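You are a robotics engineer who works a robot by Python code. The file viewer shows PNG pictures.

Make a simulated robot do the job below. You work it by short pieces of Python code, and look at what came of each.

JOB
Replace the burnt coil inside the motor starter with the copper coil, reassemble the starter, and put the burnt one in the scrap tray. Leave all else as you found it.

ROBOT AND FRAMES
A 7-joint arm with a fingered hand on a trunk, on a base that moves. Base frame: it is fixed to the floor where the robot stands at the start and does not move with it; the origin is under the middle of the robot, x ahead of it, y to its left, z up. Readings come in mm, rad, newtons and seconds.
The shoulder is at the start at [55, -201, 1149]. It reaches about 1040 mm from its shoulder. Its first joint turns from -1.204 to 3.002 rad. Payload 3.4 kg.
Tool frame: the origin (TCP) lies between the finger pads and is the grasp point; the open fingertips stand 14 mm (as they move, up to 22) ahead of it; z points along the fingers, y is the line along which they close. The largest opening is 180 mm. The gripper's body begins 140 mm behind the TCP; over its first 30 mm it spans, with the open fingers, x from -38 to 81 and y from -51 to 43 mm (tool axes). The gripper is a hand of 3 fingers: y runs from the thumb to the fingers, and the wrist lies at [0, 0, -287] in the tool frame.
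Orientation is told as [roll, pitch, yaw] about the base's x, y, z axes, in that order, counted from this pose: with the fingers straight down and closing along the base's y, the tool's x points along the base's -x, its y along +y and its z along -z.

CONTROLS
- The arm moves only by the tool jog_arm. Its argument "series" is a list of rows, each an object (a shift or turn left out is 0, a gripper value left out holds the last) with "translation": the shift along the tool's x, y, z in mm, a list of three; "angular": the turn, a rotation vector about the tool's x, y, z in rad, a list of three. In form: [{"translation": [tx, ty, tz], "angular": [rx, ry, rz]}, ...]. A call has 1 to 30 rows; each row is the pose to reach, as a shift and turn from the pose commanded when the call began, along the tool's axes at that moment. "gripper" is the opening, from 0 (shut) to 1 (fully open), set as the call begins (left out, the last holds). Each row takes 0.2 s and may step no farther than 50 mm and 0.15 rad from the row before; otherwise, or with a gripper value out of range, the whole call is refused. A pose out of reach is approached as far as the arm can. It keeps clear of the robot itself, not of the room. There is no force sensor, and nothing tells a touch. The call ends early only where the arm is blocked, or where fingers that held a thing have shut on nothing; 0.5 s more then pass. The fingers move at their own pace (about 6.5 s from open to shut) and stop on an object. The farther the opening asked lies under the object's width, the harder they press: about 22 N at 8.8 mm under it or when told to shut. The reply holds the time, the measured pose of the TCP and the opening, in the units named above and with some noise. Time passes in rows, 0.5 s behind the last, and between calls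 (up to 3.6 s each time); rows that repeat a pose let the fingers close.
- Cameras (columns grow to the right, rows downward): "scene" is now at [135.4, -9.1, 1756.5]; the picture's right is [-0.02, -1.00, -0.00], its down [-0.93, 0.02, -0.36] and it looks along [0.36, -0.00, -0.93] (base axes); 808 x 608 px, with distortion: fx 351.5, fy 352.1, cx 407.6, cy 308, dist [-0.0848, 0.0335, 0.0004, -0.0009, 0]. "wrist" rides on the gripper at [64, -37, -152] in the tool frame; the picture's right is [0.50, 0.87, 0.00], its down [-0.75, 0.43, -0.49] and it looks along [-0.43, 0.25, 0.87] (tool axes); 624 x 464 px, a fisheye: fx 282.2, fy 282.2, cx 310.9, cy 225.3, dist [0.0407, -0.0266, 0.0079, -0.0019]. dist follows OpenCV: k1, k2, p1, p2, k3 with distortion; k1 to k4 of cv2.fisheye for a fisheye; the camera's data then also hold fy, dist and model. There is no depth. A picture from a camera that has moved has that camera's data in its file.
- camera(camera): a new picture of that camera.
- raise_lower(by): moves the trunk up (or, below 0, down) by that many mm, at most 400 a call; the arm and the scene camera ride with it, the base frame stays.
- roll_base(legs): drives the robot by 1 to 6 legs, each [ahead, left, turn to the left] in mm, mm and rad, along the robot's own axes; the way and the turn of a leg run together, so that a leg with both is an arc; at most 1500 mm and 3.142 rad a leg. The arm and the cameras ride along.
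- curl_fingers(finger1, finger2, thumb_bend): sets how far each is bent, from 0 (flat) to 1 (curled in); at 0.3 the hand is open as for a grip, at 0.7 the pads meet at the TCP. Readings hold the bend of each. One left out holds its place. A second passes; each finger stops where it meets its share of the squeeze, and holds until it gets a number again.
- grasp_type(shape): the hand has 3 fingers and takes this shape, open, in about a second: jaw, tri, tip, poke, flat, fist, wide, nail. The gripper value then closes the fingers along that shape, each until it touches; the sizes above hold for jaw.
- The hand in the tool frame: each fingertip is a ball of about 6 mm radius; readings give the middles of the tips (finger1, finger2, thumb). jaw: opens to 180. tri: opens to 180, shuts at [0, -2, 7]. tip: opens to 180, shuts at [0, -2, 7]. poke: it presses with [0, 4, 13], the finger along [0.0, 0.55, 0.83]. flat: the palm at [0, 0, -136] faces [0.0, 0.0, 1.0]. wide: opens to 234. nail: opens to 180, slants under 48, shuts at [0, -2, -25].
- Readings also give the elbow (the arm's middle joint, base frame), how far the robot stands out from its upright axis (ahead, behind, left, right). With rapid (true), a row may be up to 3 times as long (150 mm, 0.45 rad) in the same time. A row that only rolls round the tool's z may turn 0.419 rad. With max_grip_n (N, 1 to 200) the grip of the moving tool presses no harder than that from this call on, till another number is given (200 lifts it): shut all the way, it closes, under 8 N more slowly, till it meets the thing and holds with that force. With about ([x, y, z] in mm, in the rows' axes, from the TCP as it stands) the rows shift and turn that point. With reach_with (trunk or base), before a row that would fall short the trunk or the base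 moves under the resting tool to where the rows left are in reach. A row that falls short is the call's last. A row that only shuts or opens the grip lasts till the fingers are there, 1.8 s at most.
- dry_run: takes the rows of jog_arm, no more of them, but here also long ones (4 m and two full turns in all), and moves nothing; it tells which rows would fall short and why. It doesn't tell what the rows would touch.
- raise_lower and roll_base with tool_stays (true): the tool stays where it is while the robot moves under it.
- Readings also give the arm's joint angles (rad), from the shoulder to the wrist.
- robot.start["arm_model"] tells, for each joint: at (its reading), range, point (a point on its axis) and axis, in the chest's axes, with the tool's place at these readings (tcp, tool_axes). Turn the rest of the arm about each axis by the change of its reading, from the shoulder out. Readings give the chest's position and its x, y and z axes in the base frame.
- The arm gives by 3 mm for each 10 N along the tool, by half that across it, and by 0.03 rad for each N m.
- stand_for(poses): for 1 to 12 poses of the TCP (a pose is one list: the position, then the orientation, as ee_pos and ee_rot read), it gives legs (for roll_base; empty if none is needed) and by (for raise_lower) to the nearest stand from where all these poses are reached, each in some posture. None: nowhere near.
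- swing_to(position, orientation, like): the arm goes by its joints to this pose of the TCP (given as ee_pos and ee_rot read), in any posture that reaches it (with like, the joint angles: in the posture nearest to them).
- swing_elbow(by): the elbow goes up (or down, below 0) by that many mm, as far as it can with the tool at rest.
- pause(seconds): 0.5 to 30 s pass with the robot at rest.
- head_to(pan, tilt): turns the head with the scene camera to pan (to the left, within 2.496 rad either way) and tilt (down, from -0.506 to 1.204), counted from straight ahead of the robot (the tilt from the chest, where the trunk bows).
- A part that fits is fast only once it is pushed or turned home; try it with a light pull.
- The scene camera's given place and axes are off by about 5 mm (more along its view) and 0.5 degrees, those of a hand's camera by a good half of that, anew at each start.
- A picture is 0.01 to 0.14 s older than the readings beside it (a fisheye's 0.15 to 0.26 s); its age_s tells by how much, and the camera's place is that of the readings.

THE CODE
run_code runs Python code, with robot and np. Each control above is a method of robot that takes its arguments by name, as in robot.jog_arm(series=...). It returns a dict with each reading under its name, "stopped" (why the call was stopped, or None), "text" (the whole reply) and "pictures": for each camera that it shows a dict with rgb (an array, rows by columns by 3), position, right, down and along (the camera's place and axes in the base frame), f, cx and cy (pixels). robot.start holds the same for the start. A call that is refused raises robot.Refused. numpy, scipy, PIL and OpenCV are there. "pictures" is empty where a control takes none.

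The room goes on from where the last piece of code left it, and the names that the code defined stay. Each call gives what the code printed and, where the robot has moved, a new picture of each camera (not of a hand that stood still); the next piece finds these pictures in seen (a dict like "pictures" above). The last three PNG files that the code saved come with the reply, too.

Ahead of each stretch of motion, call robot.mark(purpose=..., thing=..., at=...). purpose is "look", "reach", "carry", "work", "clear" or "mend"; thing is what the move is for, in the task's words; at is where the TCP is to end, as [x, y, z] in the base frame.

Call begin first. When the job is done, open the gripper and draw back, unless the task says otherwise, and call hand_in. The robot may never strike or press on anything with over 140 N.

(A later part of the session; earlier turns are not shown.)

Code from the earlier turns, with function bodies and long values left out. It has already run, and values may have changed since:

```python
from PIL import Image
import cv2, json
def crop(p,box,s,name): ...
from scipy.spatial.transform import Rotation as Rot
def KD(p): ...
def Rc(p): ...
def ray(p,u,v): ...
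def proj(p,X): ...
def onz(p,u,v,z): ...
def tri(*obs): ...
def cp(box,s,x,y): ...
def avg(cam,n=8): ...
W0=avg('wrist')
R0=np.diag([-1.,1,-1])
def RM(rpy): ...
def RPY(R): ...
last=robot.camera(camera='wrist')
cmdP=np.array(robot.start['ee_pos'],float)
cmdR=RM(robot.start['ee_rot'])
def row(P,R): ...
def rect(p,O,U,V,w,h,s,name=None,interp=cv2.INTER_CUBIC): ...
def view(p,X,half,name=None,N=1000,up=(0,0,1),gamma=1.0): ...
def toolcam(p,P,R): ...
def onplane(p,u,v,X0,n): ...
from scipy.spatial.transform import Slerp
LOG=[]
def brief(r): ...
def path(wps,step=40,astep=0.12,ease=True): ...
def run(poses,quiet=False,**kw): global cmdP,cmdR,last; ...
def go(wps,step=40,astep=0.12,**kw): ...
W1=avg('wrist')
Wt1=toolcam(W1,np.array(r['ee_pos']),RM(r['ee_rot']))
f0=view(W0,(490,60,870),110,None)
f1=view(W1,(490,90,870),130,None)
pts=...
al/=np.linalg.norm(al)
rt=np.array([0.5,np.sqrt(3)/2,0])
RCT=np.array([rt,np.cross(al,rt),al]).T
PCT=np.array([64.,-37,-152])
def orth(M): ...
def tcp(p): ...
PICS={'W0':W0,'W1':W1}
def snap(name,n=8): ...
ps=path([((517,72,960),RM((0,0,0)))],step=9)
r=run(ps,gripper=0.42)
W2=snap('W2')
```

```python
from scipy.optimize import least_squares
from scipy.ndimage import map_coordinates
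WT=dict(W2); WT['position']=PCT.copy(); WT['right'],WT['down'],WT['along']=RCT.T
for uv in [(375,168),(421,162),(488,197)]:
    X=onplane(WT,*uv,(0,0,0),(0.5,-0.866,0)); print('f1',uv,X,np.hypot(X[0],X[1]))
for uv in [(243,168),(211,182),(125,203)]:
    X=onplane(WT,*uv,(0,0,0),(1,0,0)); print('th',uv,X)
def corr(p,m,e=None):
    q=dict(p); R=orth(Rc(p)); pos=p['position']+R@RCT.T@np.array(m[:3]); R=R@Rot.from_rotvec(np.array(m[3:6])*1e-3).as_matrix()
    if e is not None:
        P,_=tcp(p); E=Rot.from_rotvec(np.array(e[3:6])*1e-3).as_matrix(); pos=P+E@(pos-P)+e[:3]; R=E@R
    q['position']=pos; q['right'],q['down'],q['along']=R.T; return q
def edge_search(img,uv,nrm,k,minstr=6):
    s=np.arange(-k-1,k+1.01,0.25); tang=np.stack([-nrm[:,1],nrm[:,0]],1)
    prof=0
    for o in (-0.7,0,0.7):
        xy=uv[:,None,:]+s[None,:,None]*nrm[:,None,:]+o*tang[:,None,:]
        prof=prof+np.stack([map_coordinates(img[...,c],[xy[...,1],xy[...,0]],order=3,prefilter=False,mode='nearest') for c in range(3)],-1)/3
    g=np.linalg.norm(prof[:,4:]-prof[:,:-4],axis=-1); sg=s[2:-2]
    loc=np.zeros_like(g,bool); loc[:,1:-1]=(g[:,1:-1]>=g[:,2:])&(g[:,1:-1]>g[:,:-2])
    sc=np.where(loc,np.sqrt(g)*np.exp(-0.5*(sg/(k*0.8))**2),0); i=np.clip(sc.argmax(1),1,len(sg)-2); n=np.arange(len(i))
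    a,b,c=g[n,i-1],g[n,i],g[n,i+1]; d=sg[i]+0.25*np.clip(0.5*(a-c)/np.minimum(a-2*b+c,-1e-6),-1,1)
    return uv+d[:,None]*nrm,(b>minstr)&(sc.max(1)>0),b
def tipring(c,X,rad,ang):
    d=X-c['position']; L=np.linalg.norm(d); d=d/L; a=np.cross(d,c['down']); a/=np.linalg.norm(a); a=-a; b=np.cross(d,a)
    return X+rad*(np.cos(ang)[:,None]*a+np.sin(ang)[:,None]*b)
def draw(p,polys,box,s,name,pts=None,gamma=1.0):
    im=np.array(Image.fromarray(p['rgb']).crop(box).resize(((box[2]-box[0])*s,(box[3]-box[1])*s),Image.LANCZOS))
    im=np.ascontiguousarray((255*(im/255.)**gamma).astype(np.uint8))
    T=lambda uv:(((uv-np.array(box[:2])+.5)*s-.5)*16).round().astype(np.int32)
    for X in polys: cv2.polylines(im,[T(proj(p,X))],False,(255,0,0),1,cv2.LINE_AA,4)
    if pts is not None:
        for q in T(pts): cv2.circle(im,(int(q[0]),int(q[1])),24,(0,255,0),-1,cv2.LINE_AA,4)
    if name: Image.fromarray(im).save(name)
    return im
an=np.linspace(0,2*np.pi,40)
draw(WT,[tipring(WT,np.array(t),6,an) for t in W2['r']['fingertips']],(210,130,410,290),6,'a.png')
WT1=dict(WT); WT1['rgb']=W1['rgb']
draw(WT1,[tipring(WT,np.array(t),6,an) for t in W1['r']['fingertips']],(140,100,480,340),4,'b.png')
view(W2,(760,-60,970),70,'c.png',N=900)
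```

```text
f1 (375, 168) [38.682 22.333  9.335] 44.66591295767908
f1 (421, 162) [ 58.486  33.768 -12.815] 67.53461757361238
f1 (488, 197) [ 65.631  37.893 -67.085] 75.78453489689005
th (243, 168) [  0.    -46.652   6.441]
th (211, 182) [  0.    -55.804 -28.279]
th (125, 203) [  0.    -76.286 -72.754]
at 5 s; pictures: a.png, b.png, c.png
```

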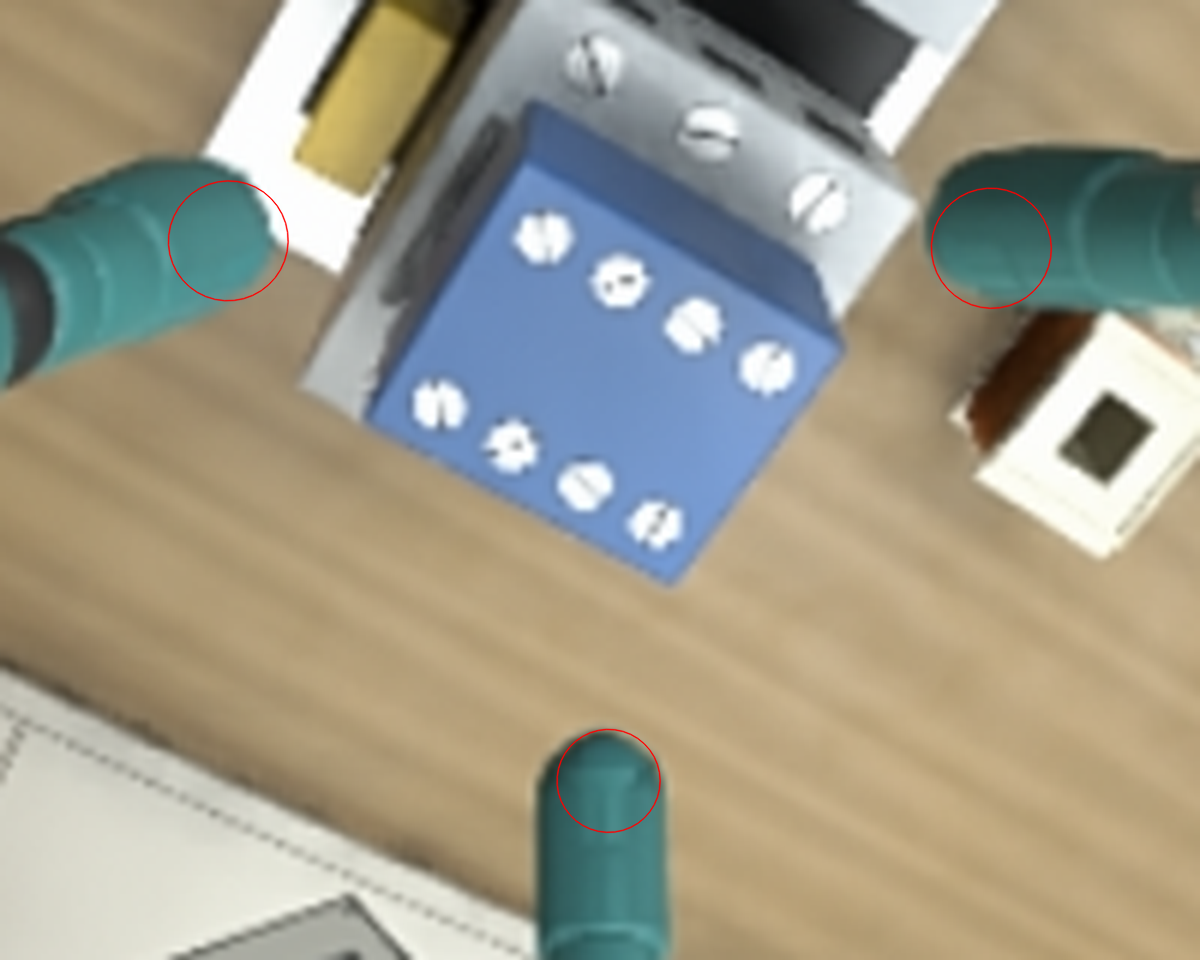

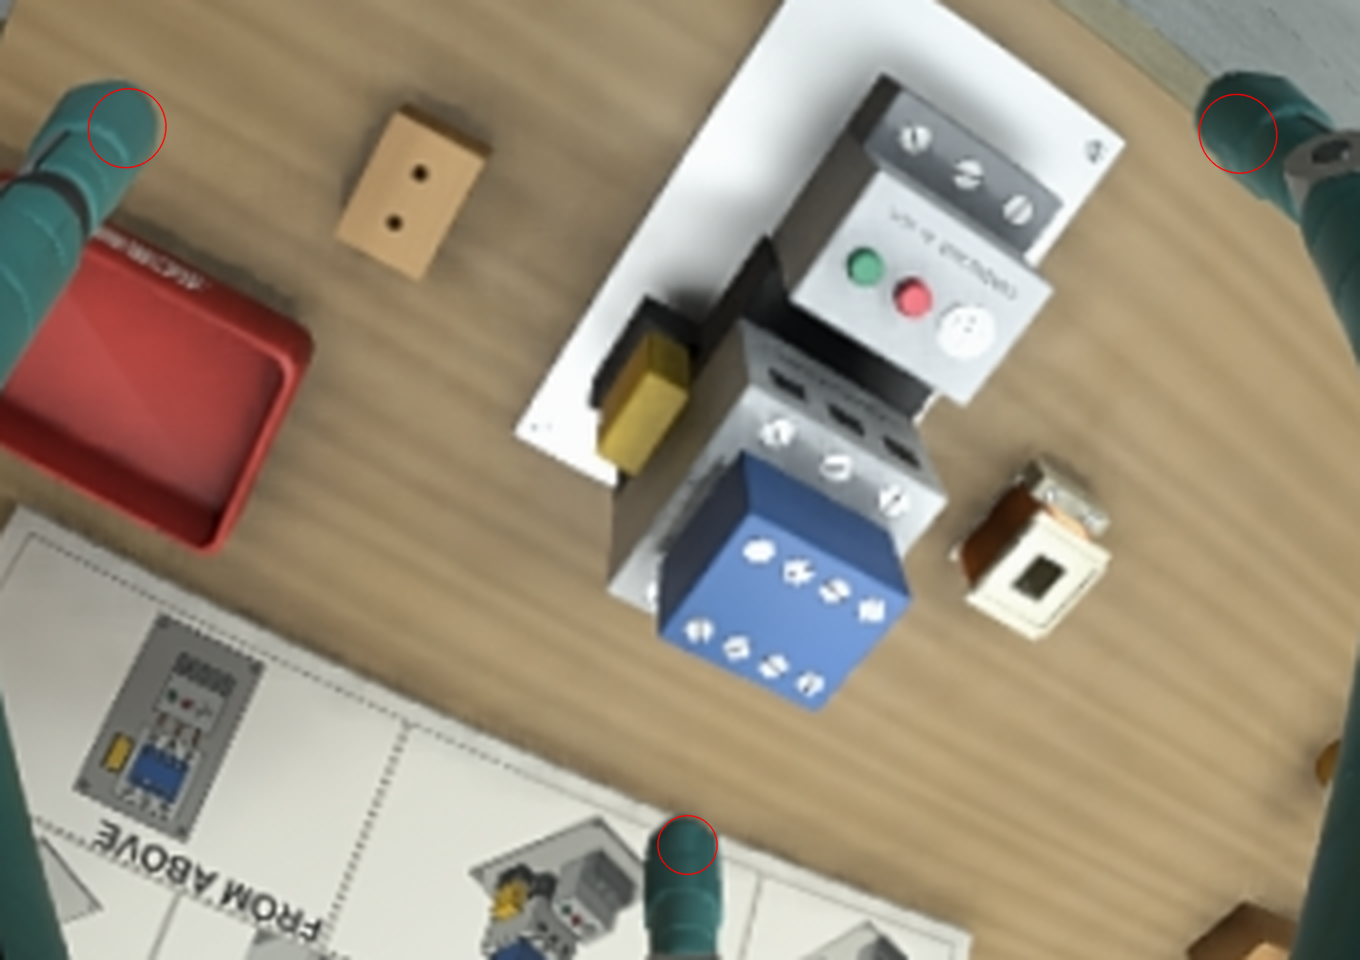

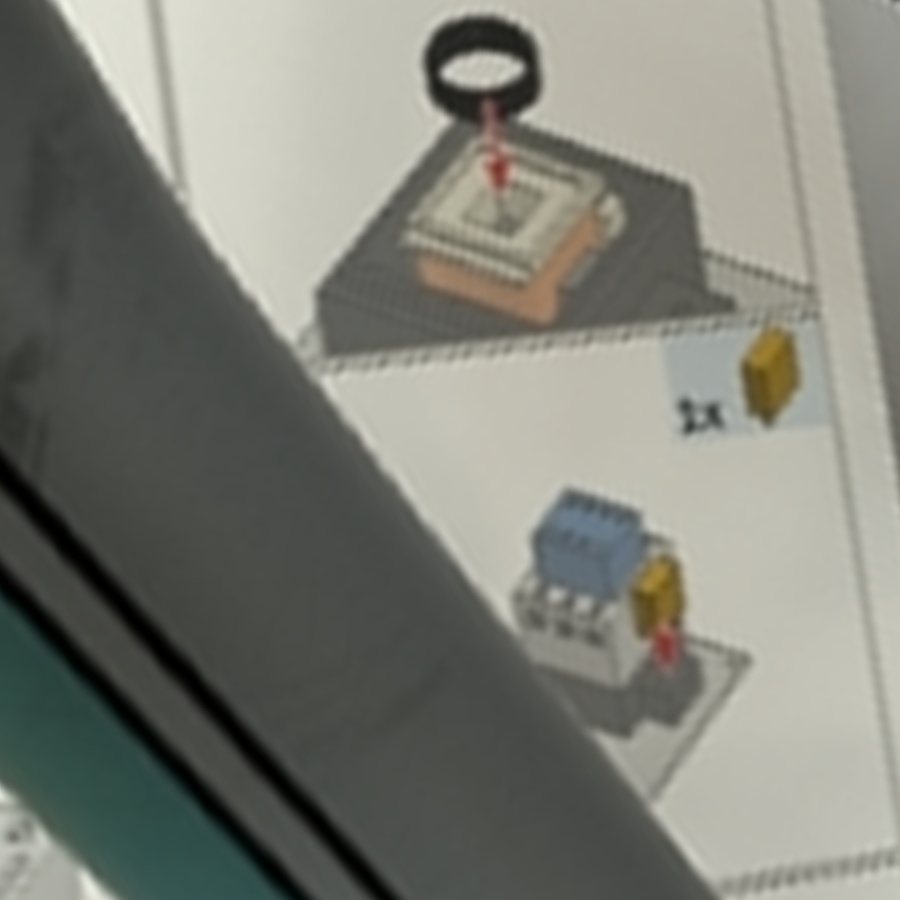

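```python
PAR={}; PRI={}
def setp(pre,vals,sig=None,keys=('x','y','z','rx','ry','rz')):
    for i,(k,v) in enumerate(zip(keys,vals)):
        PAR[pre+'.'+k]=float(v)
        if sig is not None: PRI[pre+'.'+k]=(float(v),float(sig[i] if np.ndim(sig) else sig))
K6=('x','y','z','rx','ry','rz')
def g6(pre): return np.array([PAR.get(pre+'.'+k,0.) for k in K6])
def pose(inst):
    v=g6(inst); return v[:3],Rot.from_euler('zyx',v[[5,4,3]]*1e-3).as_matrix()
def cam(n): return corr(PICS[n],g6('m'),g6(n))
def htcp(n):
    P,R=tcp(PICS[n]); e=g6(n); return P+e[:3],Rot.from_rotvec(e[3:]*1e-3).as_matrix()@R
setp('m',[0]*6,[2,2,2,5,5,5])
def dims(**k):
    for a,v in k.items(): PAR['d.'+a]=float(v); PRI['d.'+a]=(float(v),5.)
D=lambda a:PAR['d.'+a]
dims(bx=18.3,by=21,bh=29,hx=33,hy=28.5,hh=45,px0=-130,px1=45,py0=-60,py1=35,pz=-33,rx0=-87,rx1=-49,ry=26,rz=23,r2x=-104,r2z=-6,yx=16,yy0=-44,yy1=-32,yz0=-12,yz1=20,sx=18,sy=-47)
GEO={}
GEO['blue']=lambda:[('blue',(-D('bx'),-D('by'),0),(D('bx'),D('by'),D('bh')))]
GEO['hous']=lambda:[('hous',(-D('hx'),-D('hy'),0),(D('hx'),D('hy'),D('hh')))]
GEO['blueon']=lambda:[('blue',(-D('bx'),-D('by'),D('hh')),(D('bx'),D('by'),D('hh')+D('bh')))]
GEO['fix']=lambda:[('plate',(D('px0'),D('py0'),D('pz')-0.01),(D('px1'),D('py1'),D('pz'))),('relay',(D('rx0'),-D('ry'),D('pz')),(D('rx1'),D('ry'),D('rz'))),('relay2',(D('r2x'),-D('ry'),D('pz')),(D('rx0'),D('ry'),D('r2z'))),('base',(D('rx1'),-D('hy'),D('pz')),(D('hx'),D('hy'),0)),('yel',(-D('yx'),D('yy0'),D('yz0')),(D('yx'),D('yy1'),D('yz1'))),('sock',(-D('sx'),D('sy'),D('pz')),(D('sx'),-D('hy'),D('yz0')))]
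setp('S',[516.5,75,856,0,0,-15],[10,10,10,1,1,30])
SCN={n:[('fix','S'),('hous','S'),('blueon','S')] for n in ['W0','W1','W2']}
for n in SCN: setp(n,[0]*6,[.3,.3,.3,1.,1.,1.])
def fingers(n):
    P,R=htcp(n); out=[]
    for t in PICS[n].get('r',robot.start)['fingertips']:
        t=np.array(t,float); r=np.hypot(*t[:2]); u=np.r_[t[:2]/r,0]; z=np.array([0,0,1.])
        j=[t,u*(r+np.interp(r,[6,44,97],[24,17,2]))-z*17,u*np.interp(r,[6,44,97],[60,75,82])-z*70,u*32-z*145]
        for a,b,rad in zip(j[:-1],j[1:],(10.5,11.5,13)):
            for s in np.linspace(0,1,10): out.append(np.r_[P+R@(a+(b-a)*s),rad if not(a is t and s<0.15) else 8.5])
    return np.array(out)
def hidden(n,X):
    o=cam(n)['position']; hid=np.zeros(len(X),bool)
    for g,inst in SCN[n]:
        P,R=pose(inst); a=(X-P)@R; b=(o-P)@R; d=b-a; d=np.where(abs(d)<1e-9,1e-9,d)
        for nm,lo,hi in GEO[g]():
            if nm.startswith('_'): continue
            lo=np.array(lo)+0.05; hi=np.array(hi)-0.05
            if (hi<lo).any(): continue
            t1=(lo-a)/d; t2=(hi-a)/d; tn=np.minimum(t1,t2).max(1); tf=np.maximum(t1,t2).min(1)
            hid|=(tf>np.maximum(tn,0))
    d=X-o; L=np.linalg.norm(d,axis=1); d=d/L[:,None]
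    for f in fingers(n):
        v=f[:3]-o; t=np.minimum(d@v,L); hid|=np.linalg.norm(v-t[:,None]*d,axis=1)<f[3]
    return hid
def samples(n,k,only=None,sp=2.5,minstr=8):
    c=cam(n); img=PICS[n]['rgb'].astype(float); out=[]
    for g,inst in SCN[n]:
        if only and g not in only: continue
        P,R=pose(inst)
        for bi,(nm,lo,hi) in enumerate(GEO[g]()):
            if nm.startswith('#'): continue
            lo=np.array(lo,float); hi=np.array(hi,float); F=[]; A=[]
            for ax in range(3):
                L=hi[ax]-lo[ax]
                if L<5: continue
                ts=np.linspace(2/L,1-2/L,max(2,int(L/sp))); o=[i for i in range(3) if i!=ax]
                for a in ((0,1) if hi[o[0]]-lo[o[0]]>0.1 else (1,)):
                    for b in ((0,1) if hi[o[1]]-lo[o[1]]>0.1 else (1,)):
                        f=np.zeros((len(ts),3)); f[:,ax]=ts; f[:,o[0]]=a; f[:,o[1]]=b; F.append(f); A.append(np.tile(np.eye(3)[ax],(len(ts),1)))
            F=np.vstack(F); A=np.vstack(A); X=P+(lo+F*(hi-lo))@R.T
            uv=proj(c,X); tg=proj(c,X+0.5*A@R.T)-uv; ln=np.linalg.norm(tg,axis=1); tg/=ln[:,None]; nr=np.stack([-tg[:,1],tg[:,0]],1)
            ok=~hidden(n,X)&(uv[:,0]>8)&(uv[:,0]<615)&(uv[:,1]>6)&(uv[:,1]<450)&(ln>0.15)
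            if not ok.any(): continue
            m,good,st=edge_search(img,uv[ok],nr[ok],k,minstr)
            if good.any(): out.append((g,inst,bi,F[ok][good],m[good],nr[ok][good]))
    return out
PTS={}
def resid(n,S):
    c=cam(n); Xs=[]; G={}; PO={}
    for g,inst,bi,F,m,nr in S:
        if g not in G: G[g]=GEO[g]()
        if inst not in PO: PO[inst]=pose(inst)
        P,R=PO[inst]; _,lo,hi=G[g][bi]; lo=np.array(lo); hi=np.array(hi); Xs.append(P+(lo+F*(hi-lo))@R.T)
    if not Xs: return np.zeros(0)
    return ((proj(c,np.vstack(Xs))-np.vstack([s[4] for s in S]))*np.vstack([s[5] for s in S])).sum(1)
SAM={}
def fit(names,free,ks=(4,2.5,1.5),only=None,extra=None,show=True,minstr=8,sp=2.5):
    keys=[k for k in PAR if any(k==f or k.startswith(f+'.') for f in free)]
    for k in ks:
        for n in names: SAM[n]=samples(n,k,only,sp,minstr)
        def fun(x):
            for a,v in zip(keys,x): PAR[a]=v
            r=np.concatenate([resid(n,SAM[n]) for n in names]); cs=max(0.4,k/4)
            r=np.sign(r)*cs*np.sqrt(np.log1p((r/cs)**2))/0.8
            return np.r_[r,[(PAR[a]-PRI[a][0])/PRI[a][1] for a in keys if a in PRI],extra() if extra else []]
        s=least_squares(fun,[PAR[a] for a in keys],method='lm',diff_step=None,max_nfev=15*len(keys),xtol=1e-6,ftol=1e-5); fun(s.x)
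    sd=np.sqrt(np.diag(np.linalg.pinv(s.jac.T@s.jac)))
    if show:
        print({n:(len(resid(n,SAM[n])),round(float(np.median(abs(resid(n,SAM[n])))),2)) for n in names})
        for f in free: print(f,' '.join('%s=%.2f(%.2f)'%(a.split('.')[1],PAR[a],e) for a,e in zip(keys,sd) if a==f or a.startswith(f+'.')))
def overlay(n,name,box=None,s=None,gamma=0.8,only=None,pts=True):
    polys=[]
    for g,inst in SCN[n]:
        if only and g not in only: continue
        P,R=pose(inst)
        for nm,lo,hi in GEO[g]():
            lo=np.array(lo,float); hi=np.array(hi,float)
            for ax in range(3):
                o=[i for i in range(3) if i!=ax]
                for a in (0,1):
                    for b in (0,1):
                        f=np.zeros((30,3)); f[:,ax]=np.linspace(0,1,30); f[:,o[0]]=a; f[:,o[1]]=b; X=P+(lo+f*(hi-lo))@R.T; v=~hidden(n,X)
                        polys+=[X[i:i+2] for i in range(29) if v[i] and v[i+1]]
    if box is None:
        uv=proj(cam(n),np.vstack(polys)); box=(max(0,int(uv[:,0].min())-10),max(0,int(uv[:,1].min())-10),min(624,int(uv[:,0].max())+10),min(464,int(uv[:,1].max())+10))
    s=s or int(1100/max(box[2]-box[0],box[3]-box[1]))
    return draw(cam(n),polys,box,s,name,np.vstack([q[4] for q in SAM[n]]) if pts and SAM.get(n) else None,gamma)
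import time; t=time.time()
fit(['W0','W1','W2'],['S','d','m','W0','W1','W2'],ks=(4,3,2,1.5)); print(time.time()-t)
for n,f in zip(['W0','W1','W2'],'abc'): overlay(n,f+'.png')
```

```text
{'W0': (499, 0.18), 'W1': (760, 0.11), 'W2': (668, 0.19)}
S x=518.02(2.03) y=75.50(2.01) z=856.55(2.08) rx=-0.37(0.96) ry=-0.06(0.98) rz=-37.10(2.01)
d bx=18.59(0.09) by=21.61(0.09) bh=30.60(0.26) hx=32.81(0.10) hy=28.69(0.11) hh=44.95(0.33) px0=-129.47(0.33) px1=44.82(0.31) py0=-59.45(0.19) py1=34.41(0.32) pz=-32.23(0.34) rx0=-86.96(0.22) rx1=-49.37(0.17) ry=26.79(0.12) rz=24.18(0.46) r2x=-105.41(0.29) r2z=-3.22(0.74) yx=13.66(0.14) yy0=-44.94(0.19) yy1=-32.44(0.19) yz0=-11.36(0.48) yz1=18.21(0.38) sx=15.36(0.21) sy=-47.65(0.22)
m x=0.07(1.96) y=-0.02(1.96) z=0.02(1.96) rx=-0.89(1.70) ry=1.97(1.62) rz=8.97(1.68)
W0 x=0.03(0.29) y=0.01(0.29) z=-0.01(0.28) rx=-0.23(0.94) ry=0.21(0.94) rz=-0.23(0.93)
W1 x=0.13(0.21) y=-0.27(0.21) z=-0.09(0.24) rx=-0.56(0.88) ry=-0.12(0.89) rz=-0.12(0.87)
W2 x=-0.16(0.25) y=0.26(0.25) z=0.10(0.25) rx=1.01(0.89) ry=-0.01(0.90) rz=0.08(0.88)
2.839306116104126
at 5 s; pictures: a.png, b.png, c.png
```

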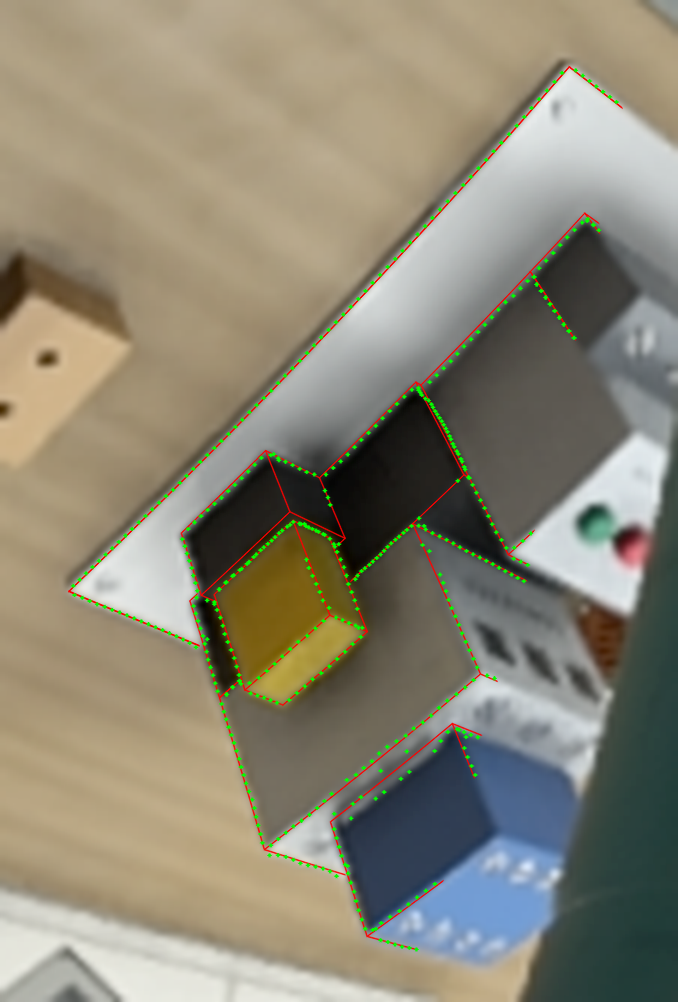

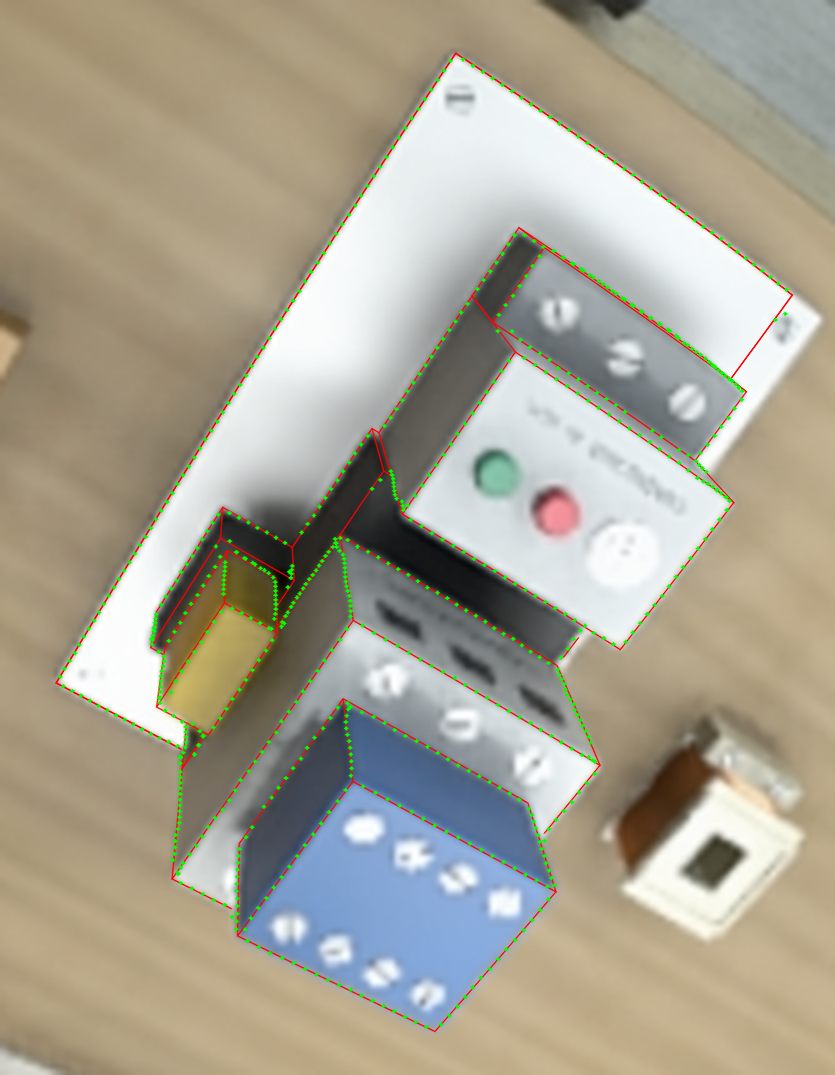

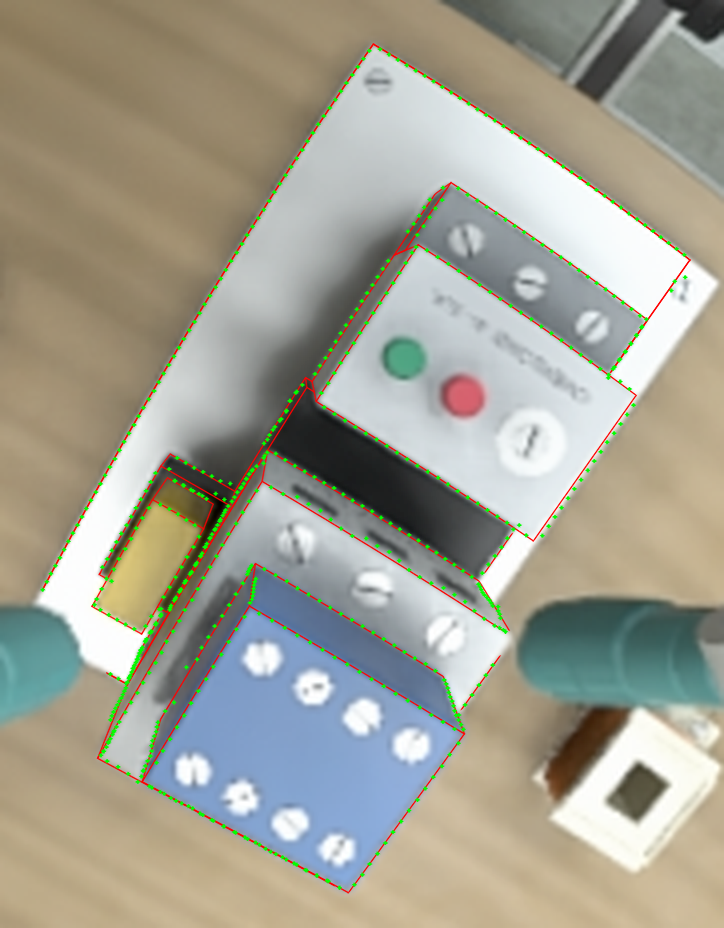

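```python
import re
dims(py1=42,bg=1.5,bh=29)
GEO['blueon']=lambda:[('blue',(-D('bx'),-D('by'),D('hh')+D('bg')),(D('bx'),D('by'),D('hh')+D('bg')+D('bh')))]
# the middle line of finger2 lies in the camera's plane of symmetry
F2=[]
for n in ['W0','W1','W2']:
    im=PICS[n]['rgb'].astype(float)
    for v in range(325 if n!='W2' else 268,445,6):
        if abs(v-(392 if n!='W2' else 383))<8 or abs(v-(342 if n!='W2' else 314))<7: continue
        g=np.linalg.norm(np.diff(im[v,285:338],axis=0),axis=1); es=[]
        for lo,hi in ((1,21),(30,51)):
            i=lo+g[lo:hi].argmax(); es.append(285.5+i+0.5*(g[i-1]-g[i+1])/(g[i-1]-2*g[i]+g[i+1]))
        F2.append((np.mean(es),v,es[1]-es[0],n))
print([(round(a,1),b,round(c,1)) for a,b,c,d in F2])
fit(['W0','W1','W2'],['S','d','m','W0','W1','W2'],ks=(3,2,1.5))
def truecmd():
    A=[];B=[]; tips=np.array(last['fingertips']); rg=np.random.default_rng(0)
    for i in range(12):
        t=rg.uniform(-150,150,3); t[2]=-abs(t[2])
        tx=robot.dry_run(series=[{'translation':list(map(float,t))}])['text']
        m=re.search(r'\(base frame\): (\[\[.*\]\])',tx)
        if m: A+=list(tips+t); B+=json.loads(m.group(1))
    A=np.array(A);B=np.array(B); R=Rot.align_vectors(B-B.mean(0),A-A.mean(0))[0].as_matrix()
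    return B.mean(0)-R@A.mean(0),R
t=time.time(); P,R=truecmd(); print(P,RPY(R).round(4),time.time()-t)
```

```text
[(np.float64(310.8), 325, np.float64(20.8)), (np.float64(309.8), 331, np.float64(17.9)), (np.float64(309.9), 349, np.float64(18.7)), (np.float64(306.7), 355, np.float64(27.9)), (np.float64(310.5), 361, np.float64(21.7)), (np.float64(310.8), 367, np.float64(22.4)), (np.float64(309.9), 373, np.float64(24.3)), (np.float64(310.8), 379, np.float64(23.6)), (np.float64(310.3), 403, np.float64(26.6)), (np.float64(311.0), 409, np.float64(28.6)), (np.float64(310.9), 415, np.float64(31.2)), (np.float64(311.0), 421, np.float64(33.1)), (np.float64(311.5), 427, np.float64(33.9)), (np.float64(311.5), 433, np.float64(35.7)), (np.float64(311.2), 439, np.float64(36.9)), (np.float64(310.4), 325, np.float64(19.7)), (np.float64(310.1), 331, np.float64(18.8)), (np.float64(310.0), 349, np.float64(18.7)), (np.float64(310.6), 355, np.float64(20.6)), (np.float64(310.5), 361, np.float64(21.6)), (np.float64(313.8), 367, np.float64(28.4)), (np.float64(310.5), 373, np.float64(22.8)), (np.float64(310.7), 379, np.float64(23.9)), (np.float64(310.7), 403, np.float64(27.1)), (np.float64(313.1), 409, np.float64(32.6)), (np.float64(310.9), 415, np.float64(31.2)), (np.float64(311.2), 421, np.float64(32.7)), (np.float64(311.5), 427, np.float64(33.9)), (np.float64(311.5), 433, np.float64(35.7)), (np.float64(314.2), 439, np.float64(42.7)), (np.float64(309.6), 268, np.float64(21.7)), (np.float64(309.7), 274, np.float64(21.7)), (np.float64(309.8), 280, np.float64(21.8)), (np.float64(310.1), 286, np.float64(22.5)), (np.float64(310.2), 292, np.float64(19.6)), (np.float64(310.0), 298, np.float64(19.0)), (np.float64(309.9), 304, np.float64(18.7)), (np.float64(310.3), 322, np.float64(19.6)), (np.float64(310.4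), 328, np.float64(21.9)), (np.float64(310.5), 334, np.float64(22.6)), (np.float64(310.6), 340, np.float64(23.5)), (np.float64(310.4), 346, np.float64(23.9)), (np.float64(310.5), 352, np.float64(23.9)), (np.float64(310.8), 358, np.float64(24.5)), (np.float64(310.8), 364, np.float64(25.0)), (np.float64(310.9), 370, np.float64(24.6)), (np.float64(310.1), 394, np.float64(26.6)), (np.float64(313.0), 400, np.float64(32.6)), (np.float64(311.1), 406, np.float64(31.3)), (np.float64(311.1), 412, np.float64(32.7)), (np.float64(310.2), 418, np.float64(35.2)), (np.float64(307.6), 424, np.float64(41.8)), (np.float64(311.4), 430, np.float64(36.0)), (np.float64(311.5), 436, np.float64(37.7)), (np.float64(311.3), 442, np.float64(38.9))]
{'W0': (496, 0.17), 'W1': (781, 0.11), 'W2': (699, 0.18)}
S x=517.94(2.03) y=75.44(2.01) z=856.45(2.08) rx=-0.36(0.96) ry=-0.08(0.98) rz=-36.89(2.00)
d bx=18.64(0.09) by=21.61(0.09) bh=29.81(0.44) hx=32.81(0.10) hy=28.70(0.11) hh=44.94(0.34) px0=-129.51(0.32) px1=44.81(0.31) py0=-59.46(0.19) py1=44.26(0.21) pz=-32.23(0.34) rx0=-86.95(0.22) rx1=-49.37(0.17) ry=26.78(0.12) rz=24.27(0.46) r2x=-105.40(0.29) r2z=-3.10(0.74) yx=13.66(0.14) yy0=-44.95(0.19) yy1=-32.44(0.19) yz0=-11.35(0.49) yz1=18.21(0.38) sx=15.34(0.21) sy=-47.66(0.22) bg=0.86(0.43)
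m x=0.06(1.96) y=-0.02(1.96) z=0.02(1.96) rx=-0.48(1.70) ry=1.89(1.62) rz=8.96(1.68)
W0 x=0.04(0.29) y=0.01(0.29) z=-0.01(0.28) rx=-0.21(0.94) ry=0.20(0.94) rz=-0.23(0.93)
W1 x=0.13(0.21) y=-0.27(0.21) z=-0.06(0.24) rx=-0.57(0.87) ry=-0.12(0.89) rz=-0.13(0.86)
W2 x=-0.17(0.25) y=0.25(0.25) z=0.08(0.25) rx=1.00(0.89) ry=0.01(0.90) rz=0.08(0.87)
[515.504  73.446 960.802] [-0.001 -0.001  0.003] 1.3307592868804932
at 5 s; pictures: scene, wrist
```

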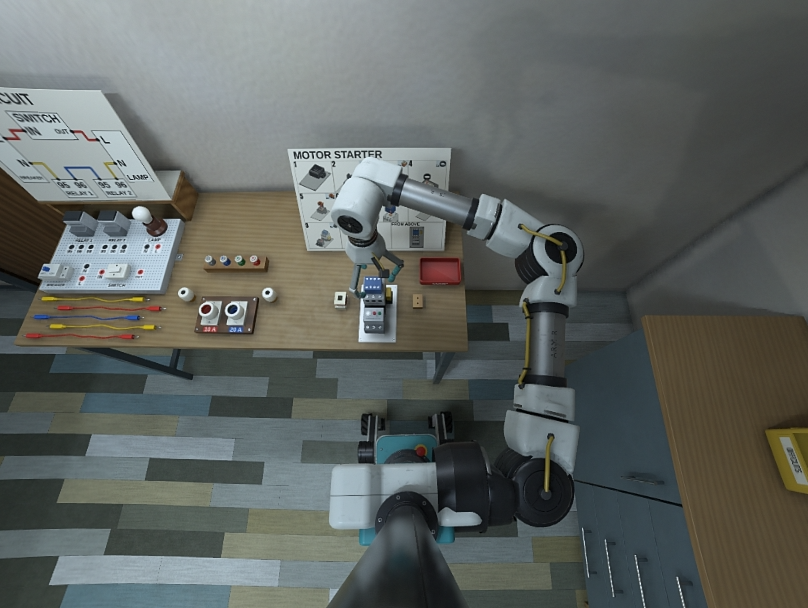

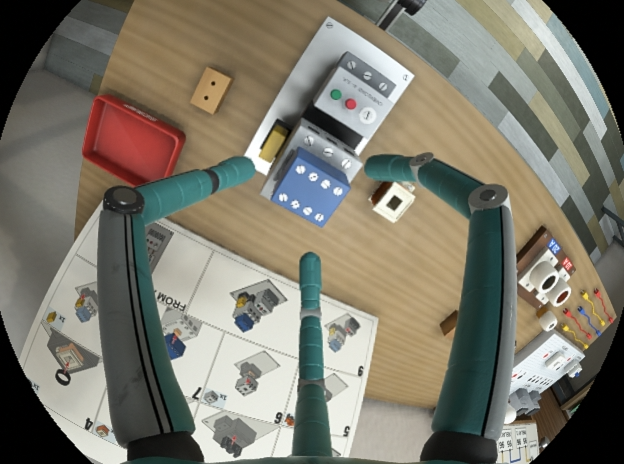

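```python
cmdP,cmdR=P,R
def S2B(v):
    P,R=pose('S'); return P+Rot.from_euler('z',PAR['S.rz']*1e-3).as_matrix()@np.array(v,float)
YS=-0.037
gp=S2B((0.4,-3,67.5)); print(gp)
robot.mark(purpose='reach',thing='blue block on the motor starter',at=gp.round().tolist())
r=go([(gp+[0,0,20],RM((0,0,YS))),(gp,None)],step=14,gripper=0.35)
snap('W3')
r=run([(cmdP,cmdR)],gripper=0.0); print(r['text'])
snap('W4')
for n in ['W3','W4']: SCN[n]=[('fix','S'),('hous','S'),('blueon','S')]; setp(n,[0]*6,[.3,.3,.3,1.,1.,1.])
fit(['W0','W1','W2','W3','W4'],['S','d','m','W0','W1','W2','W3','W4'],ks=(3,2,1.5))
overlay('W4','a.png',box=(200,90,420,290))
```

```text
[518.234  72.423 923.95 ]
t 6.4 pos [518.6, 73.3, 922.7] rot [0.001, 0.003, -0.035] open 62.4 bend [0.56, 0.56, 0.56] stopped None
  tips [[32.9, 18.6, 8.1], [-32.3, 18.9, 7.9], [0.0, -38.8, 6.7]] q [1.782, 0.264, -1.534, 1.503, -1.484, 1.639, 2.85]
  cmd [518.234  72.423 923.95 ] [ 0.     0.    -0.037] err [ 0.366  0.877 -1.25 ]
W3 tcp from cam [517.121  73.969 922.402] [ 0.001  0.004 -0.035] minus cmd [-1.112  1.546 -1.548]
t 8.0 pos [518.9, 71.6, 923.8] rot [0.001, 0.001, -0.035] open 38.6 bend [0.62, 0.61, 0.62] stopped None
  tips [[21.9, 11.8, 7.3], [-22.7, 12.4, 6.8], [0.3, -21.4, 6.1]] q [1.782, 0.265, -1.534, 1.503, -1.484, 1.639, 2.85]
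  cmd [518.234  72.423 923.95 ] [ 0.     0.    -0.037] err [ 0.666 -0.823 -0.15 ]
time: 8.0
ee_pos: [518.9, 71.6, 923.8]
ee_rot: [0.001, 0.001, -0.035]
opening: 38.6
shape: jaw
bend: [0.62, 0.61, 0.62]
fingertips: [[21.9, 11.8, 7.3], [-22.7, 12.4, 6.8], [0.3, -21.4, 6.1]]
joint angles: [1.782, 0.265, -1.534, 1.503, -1.484, 1.639, 2.85]
elbow: [432.8, -269.5, 1188.7]
joints allow a turn about the tool's z of: [0.175, -5.76]
trunk travel left (down, up): [-257.0, 286.0]
robot x, y, heading: [0.5, 1.0, 0.004]
stands out: [628.0, 255.0, 235.0, 341.0]
chest position: [39.1, -3.5, 1150.9]
chest axes: [[0.9929, 0.0003, -0.1191], [0.0001, 1.0, 0.0026], [0.1191, -0.0025, 0.9929]]
head pan, tilt: [-0.021, 1.201]
W4 tcp from cam [517.018  74.091 923.105] [ 0.002  0.004 -0.038] minus cmd [-1.216  1.668 -0.844]
{'W0': (461, 0.19), 'W1': (787, 0.13), 'W2': (702, 0.16), 'W3': (618, 0.19), 'W4': (529, 0.15)}
S x=516.98(1.95) y=76.72(1.94) z=855.84(2.05) rx=-0.83(0.94) ry=0.54(0.97) rz=-34.94(1.70)
d bx=18.56(0.07) by=21.55(0.07) bh=30.15(0.37) hx=32.79(0.09) hy=28.69(0.08) hh=45.25(0.33) px0=-129.51(0.29) px1=44.83(0.28) py0=-59.22(0.15) py1=44.50(0.16) pz=-32.28(0.32) rx0=-86.90(0.20) rx1=-49.32(0.14) ry=26.69(0.09) rz=24.76(0.41) r2x=-105.17(0.26) r2z=-2.23(0.56) yx=13.66(0.12) yy0=-44.76(0.14) yy1=-32.26(0.13) yz0=-11.63(0.44) yz1=18.31(0.37) sx=15.63(0.14) sy=-47.60(0.16) bg=0.63(0.37)
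m x=0.01(1.92) y=1.03(1.92) z=-0.02(1.96) rx=1.00(1.46) ry=3.88(1.32) rz=7.88(1.53)
W0 x=0.03(0.29) y=-0.09(0.29) z=-0.14(0.28) rx=-0.74(0.93) ry=0.20(0.94) rz=-0.26(0.93)
W1 x=-0.11(0.19) y=-0.20(0.18) z=-0.37(0.22) rx=-0.85(0.83) ry=0.04(0.86) rz=-0.14(0.80)
W2 x=-0.59(0.18) y=0.36(0.18) z=-0.34(0.21) rx=1.25(0.81) ry=-0.08(0.85) rz=-0.12(0.79)
W3 x=0.25(0.18) y=0.32(0.17) z=1.31(0.21) rx=0.54(0.82) ry=1.21(0.84) rz=-0.35(0.78)
W4 x=0.41(0.18) y=-0.39(0.18) z=-0.46(0.21) rx=-0.01(0.85) ry=-1.21(0.86) rz=0.66(0.80)
at 8 s; pictures: scene, wrist, a.png
```

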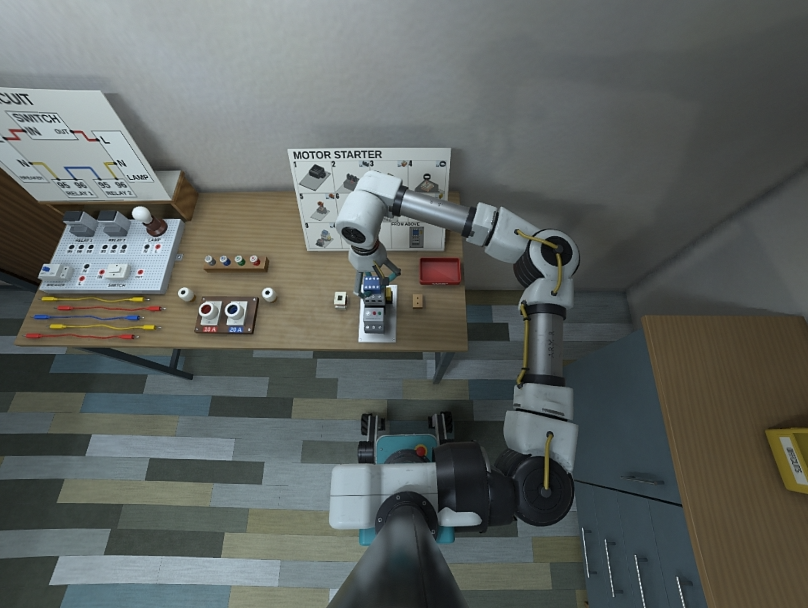

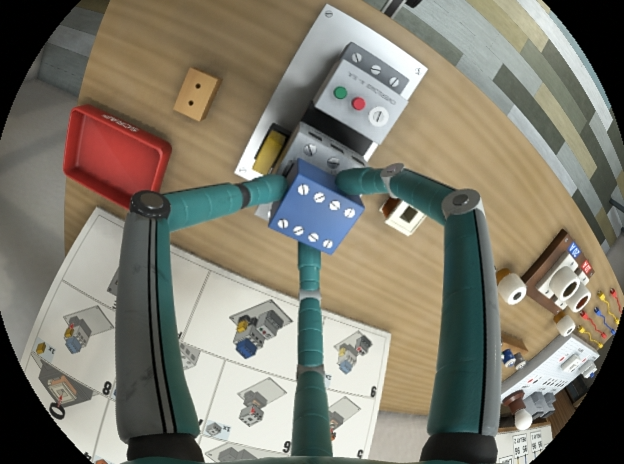

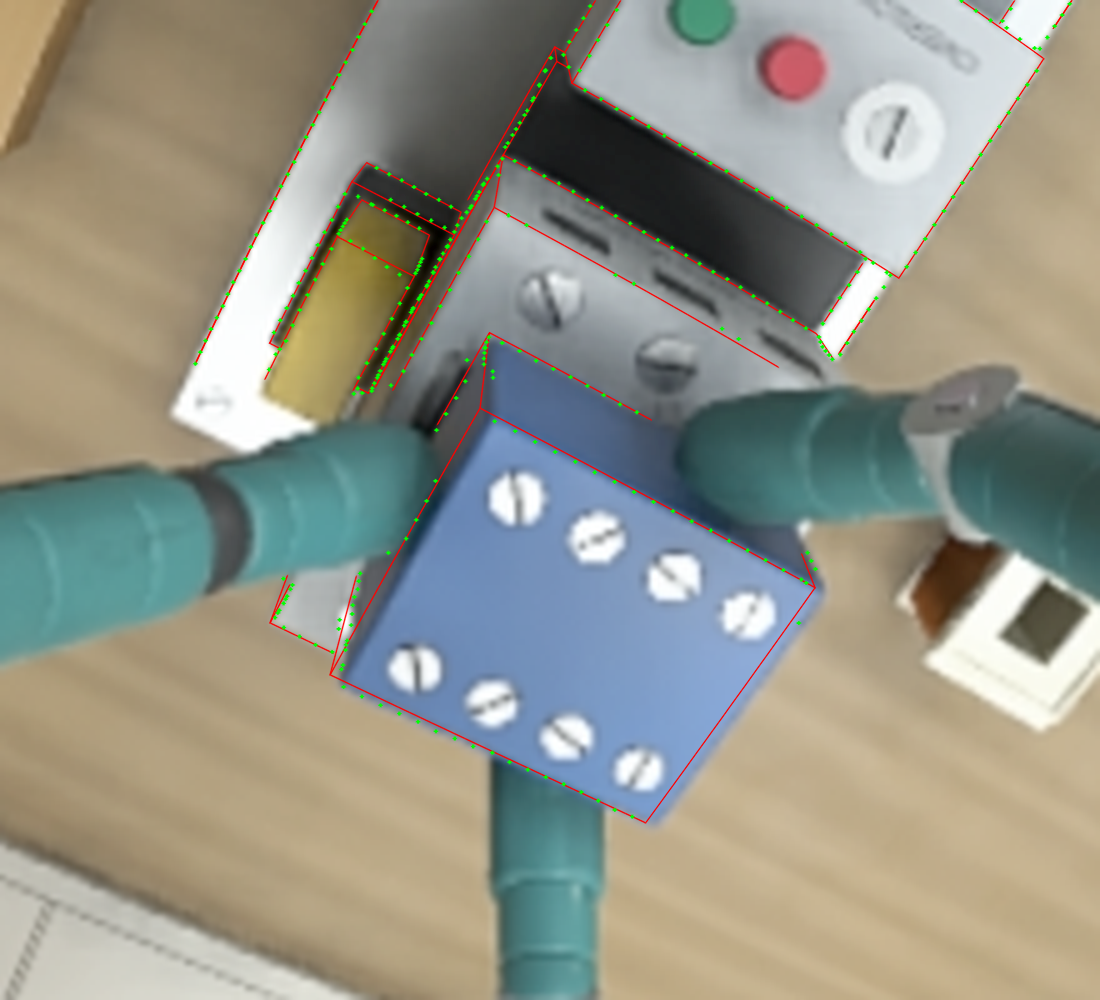

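```python
robot.mark(purpose='work',thing='blue block, pulled off the motor starter',at=(gp+[0,0,30]).round().tolist())
r=run([(gp+[0,0,z],cmdR) for z in (2,4,7,10,14,19,25,30)])
snap('W5')
crop(PICS['W5'],(200,90,420,290),5,'a.png')
```

```text
t 10.3 pos [518.6, 73.2, 953.3] rot [0.001, 0.003, -0.035] open 35.0 bend [0.62, 0.62, 0.64] stopped None
  tips [[21.9, 11.8, 7.3], [-22.7, 12.4, 6.8], [0.2, -16.0, 5.1]] q [1.819, 0.262, -1.51, 1.487, -1.452, 1.676, 2.843]
  cmd [518.234  72.423 953.95 ] [ 0.     0.    -0.037] err [ 0.366  0.777 -0.65 ]
W5 tcp from cam [516.45   73.092 953.062] [ 0.002  0.003 -0.037] minus cmd [-1.783  0.669 -0.888]
at 10 s; pictures: scene, wrist, a.png
```

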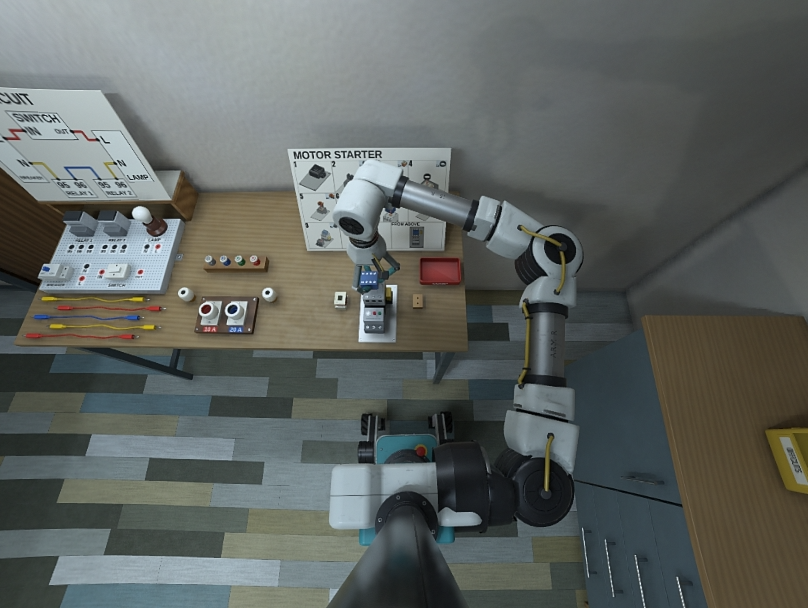

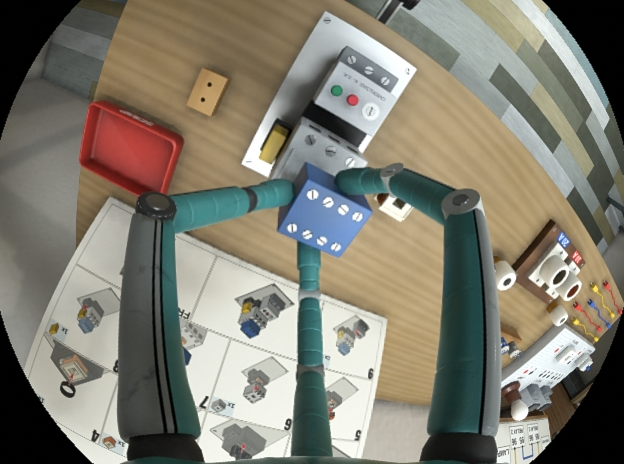

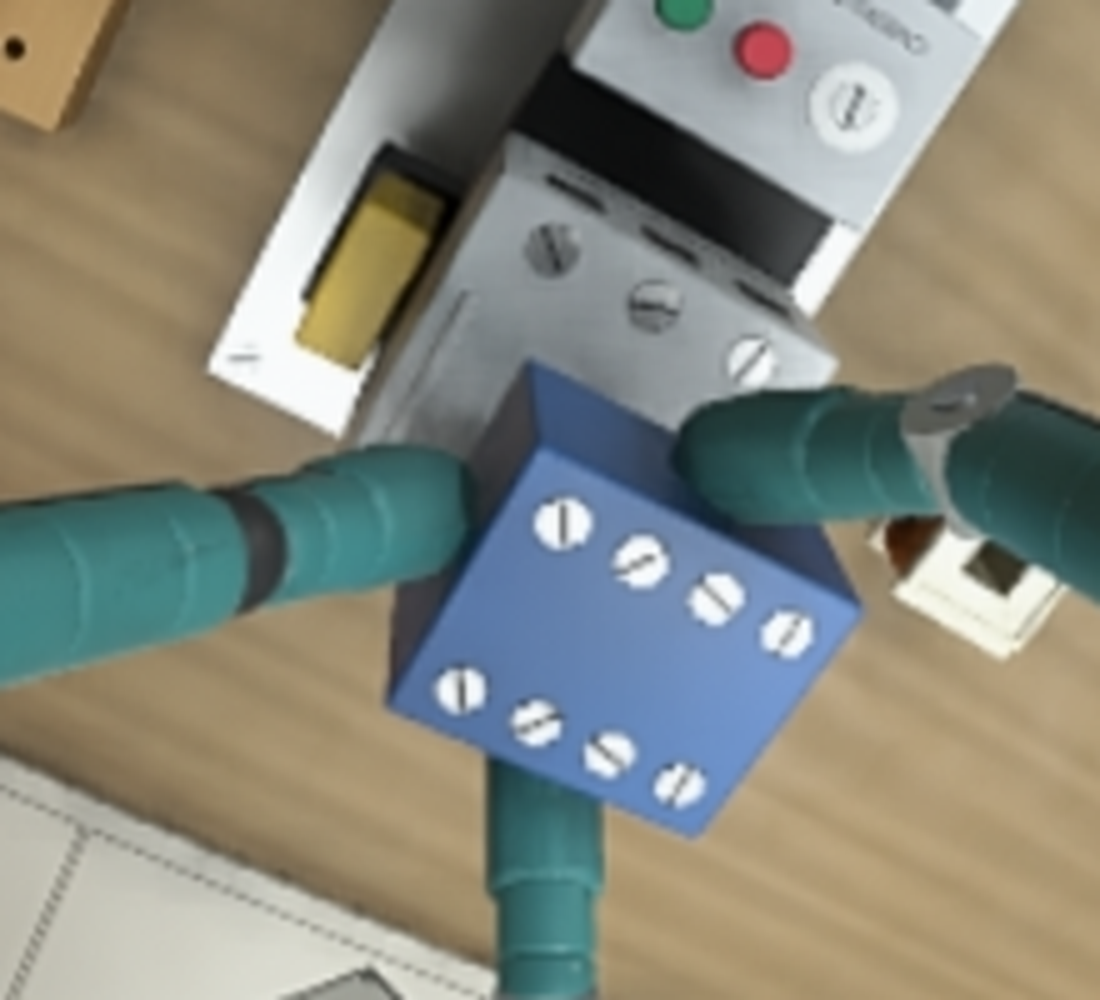

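```python
EP=[.6,.6,.6,1.5,1.5,1.5]
def addpic(n,sc): SCN[n]=sc; setp(n,[0]*6,EP)
for n in ['W0','W1','W2','W3','W4']:
    for k,s in zip(K6,EP): PRI[n+'.'+k]=(0,s)
dims(wx=20,wy=14,wh=16)
GEO['wood']=lambda:[('wood',(-D('wx'),-D('wy'),0),(D('wx'),D('wy'),D('wh')))]
setp('WD',[504,-44.5,820.5,0,0,-35],[5,5,5,.5,.5,50])
for n in ['W0','W1','W2','W3']: SCN[n]=[('fix','S'),('hous','S'),('blueon','S'),('wood','WD')]
FREE=[8,8,8,100,100,100]
setp('B4',[*S2B((0,0.5,46)),0,0,-35],FREE); SCN['W4']=[('fix','S'),('hous','S'),('blue','B4'),('wood','WD')]
setp('B5',[*S2B((0,6,76)),0,0,-35],FREE); addpic('W5',[('fix','S'),('hous','S'),('blue','B5'),('wood','WD')])
NS=['W0','W1','W2','W3','W4','W5']
def mextra():
    c=corr(WT,g6('m')); out=[]
    for (r_,z_),u in [((52,-3),309.7),((68,-42),310.45),((78,-85),311.05)]:
        out.append((proj(c,[-r_*0.866,r_*0.5,z_])[0,0]-u)/0.3)
    return out
fit(NS,['S','d','m','WD','B4','B5']+NS,ks=(4,3,2,1.5),extra=mextra)
def inhand(n,inst):
    P,R=htcp(n); Q,Rq=pose(inst); a=R.T@(Q-P); b=R.T@Rq
    print('in hand',n,inst,a,Rot.from_matrix(R0@b).as_euler('xyz').round(4)); return a,b
inhand('W4','B4'); inhand('W5','B5')
overlay('W5','a.png')
```

```text
{'W0': (625, 0.17), 'W1': (895, 0.11), 'W2': (812, 0.13), 'W3': (722, 0.12), 'W4': (660, 0.09), 'W5': (727, 0.1)}
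S x=517.17(1.56) y=76.33(0.90) z=854.10(1.85) rx=-0.51(0.92) ry=0.27(0.96) rz=-33.53(2.37)
d bx=18.61(0.08) by=21.64(0.08) bh=30.07(0.35) hx=32.85(0.11) hy=28.76(0.10) hh=45.10(0.32) px0=-129.62(0.37) px1=44.82(0.27) py0=-59.24(0.18) py1=44.64(0.17) pz=-32.30(0.32) rx0=-87.05(0.26) rx1=-49.40(0.16) ry=26.75(0.10) rz=24.66(0.36) r2x=-105.28(0.32) r2z=-2.19(0.52) yx=13.69(0.11) yy0=-44.83(0.16) yy1=-32.33(0.14) yz0=-11.64(0.42) yz1=18.28(0.35) sx=15.64(0.13) sy=-47.66(0.17) bg=0.59(0.35) wx=19.97(0.07) wy=13.87(0.06) wh=0.08(0.22)
m x=-0.12(1.51) y=0.06(0.93) z=1.87(1.74) rx=-1.05(1.56) ry=5.39(1.60) rz=7.13(2.05)
WD x=503.41(1.57) y=-43.16(0.91) z=833.62(1.84) rx=0.00(0.50) ry=-0.00(0.50) rz=-30.57(4.26)
B4 x=517.04(1.58) y=76.55(0.92) z=901.07(1.88) rx=-45.74(7.52) ry=4.49(7.42) rz=-34.09(5.04)
B5 x=517.52(1.58) y=81.42(0.93) z=929.65(1.87) rx=-64.90(7.23) ry=4.76(7.78) rz=-31.91(5.13)
W0 x=0.04(0.54) y=-0.30(0.56) z=-0.40(0.46) rx=-1.33(1.32) ry=0.84(1.29) rz=-0.63(1.20)
W1 x=-0.40(0.30) y=-0.30(0.30) z=-0.48(0.32) rx=-1.03(1.12) ry=0.25(1.16) rz=-0.65(0.95)
W2 x=-0.96(0.29) y=0.34(0.29) z=-0.04(0.31) rx=1.24(1.03) ry=-0.58(1.12) rz=-0.03(0.90)
W3 x=-0.08(0.29) y=0.32(0.29) z=1.97(0.30) rx=0.63(1.01) ry=0.51(1.10) rz=-0.53(0.87)
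W4 x=0.28(0.29) y=-0.35(0.29) z=-0.17(0.31) rx=0.43(1.13) ry=-0.45(1.20) rz=1.17(0.89)
W5 x=1.12(0.30) y=0.28(0.30) z=-1.05(0.32) rx=0.47(1.13) ry=-0.56(1.20) rz=0.48(0.90)
in hand W4 B4 [ 0.28   2.74  21.873] [-0.049 -0.001  0.003]
in hand W5 B5 [ 0.282  7.988 22.378] [-0.067  0.     0.004]
at 10 s; pictures: a.png
```

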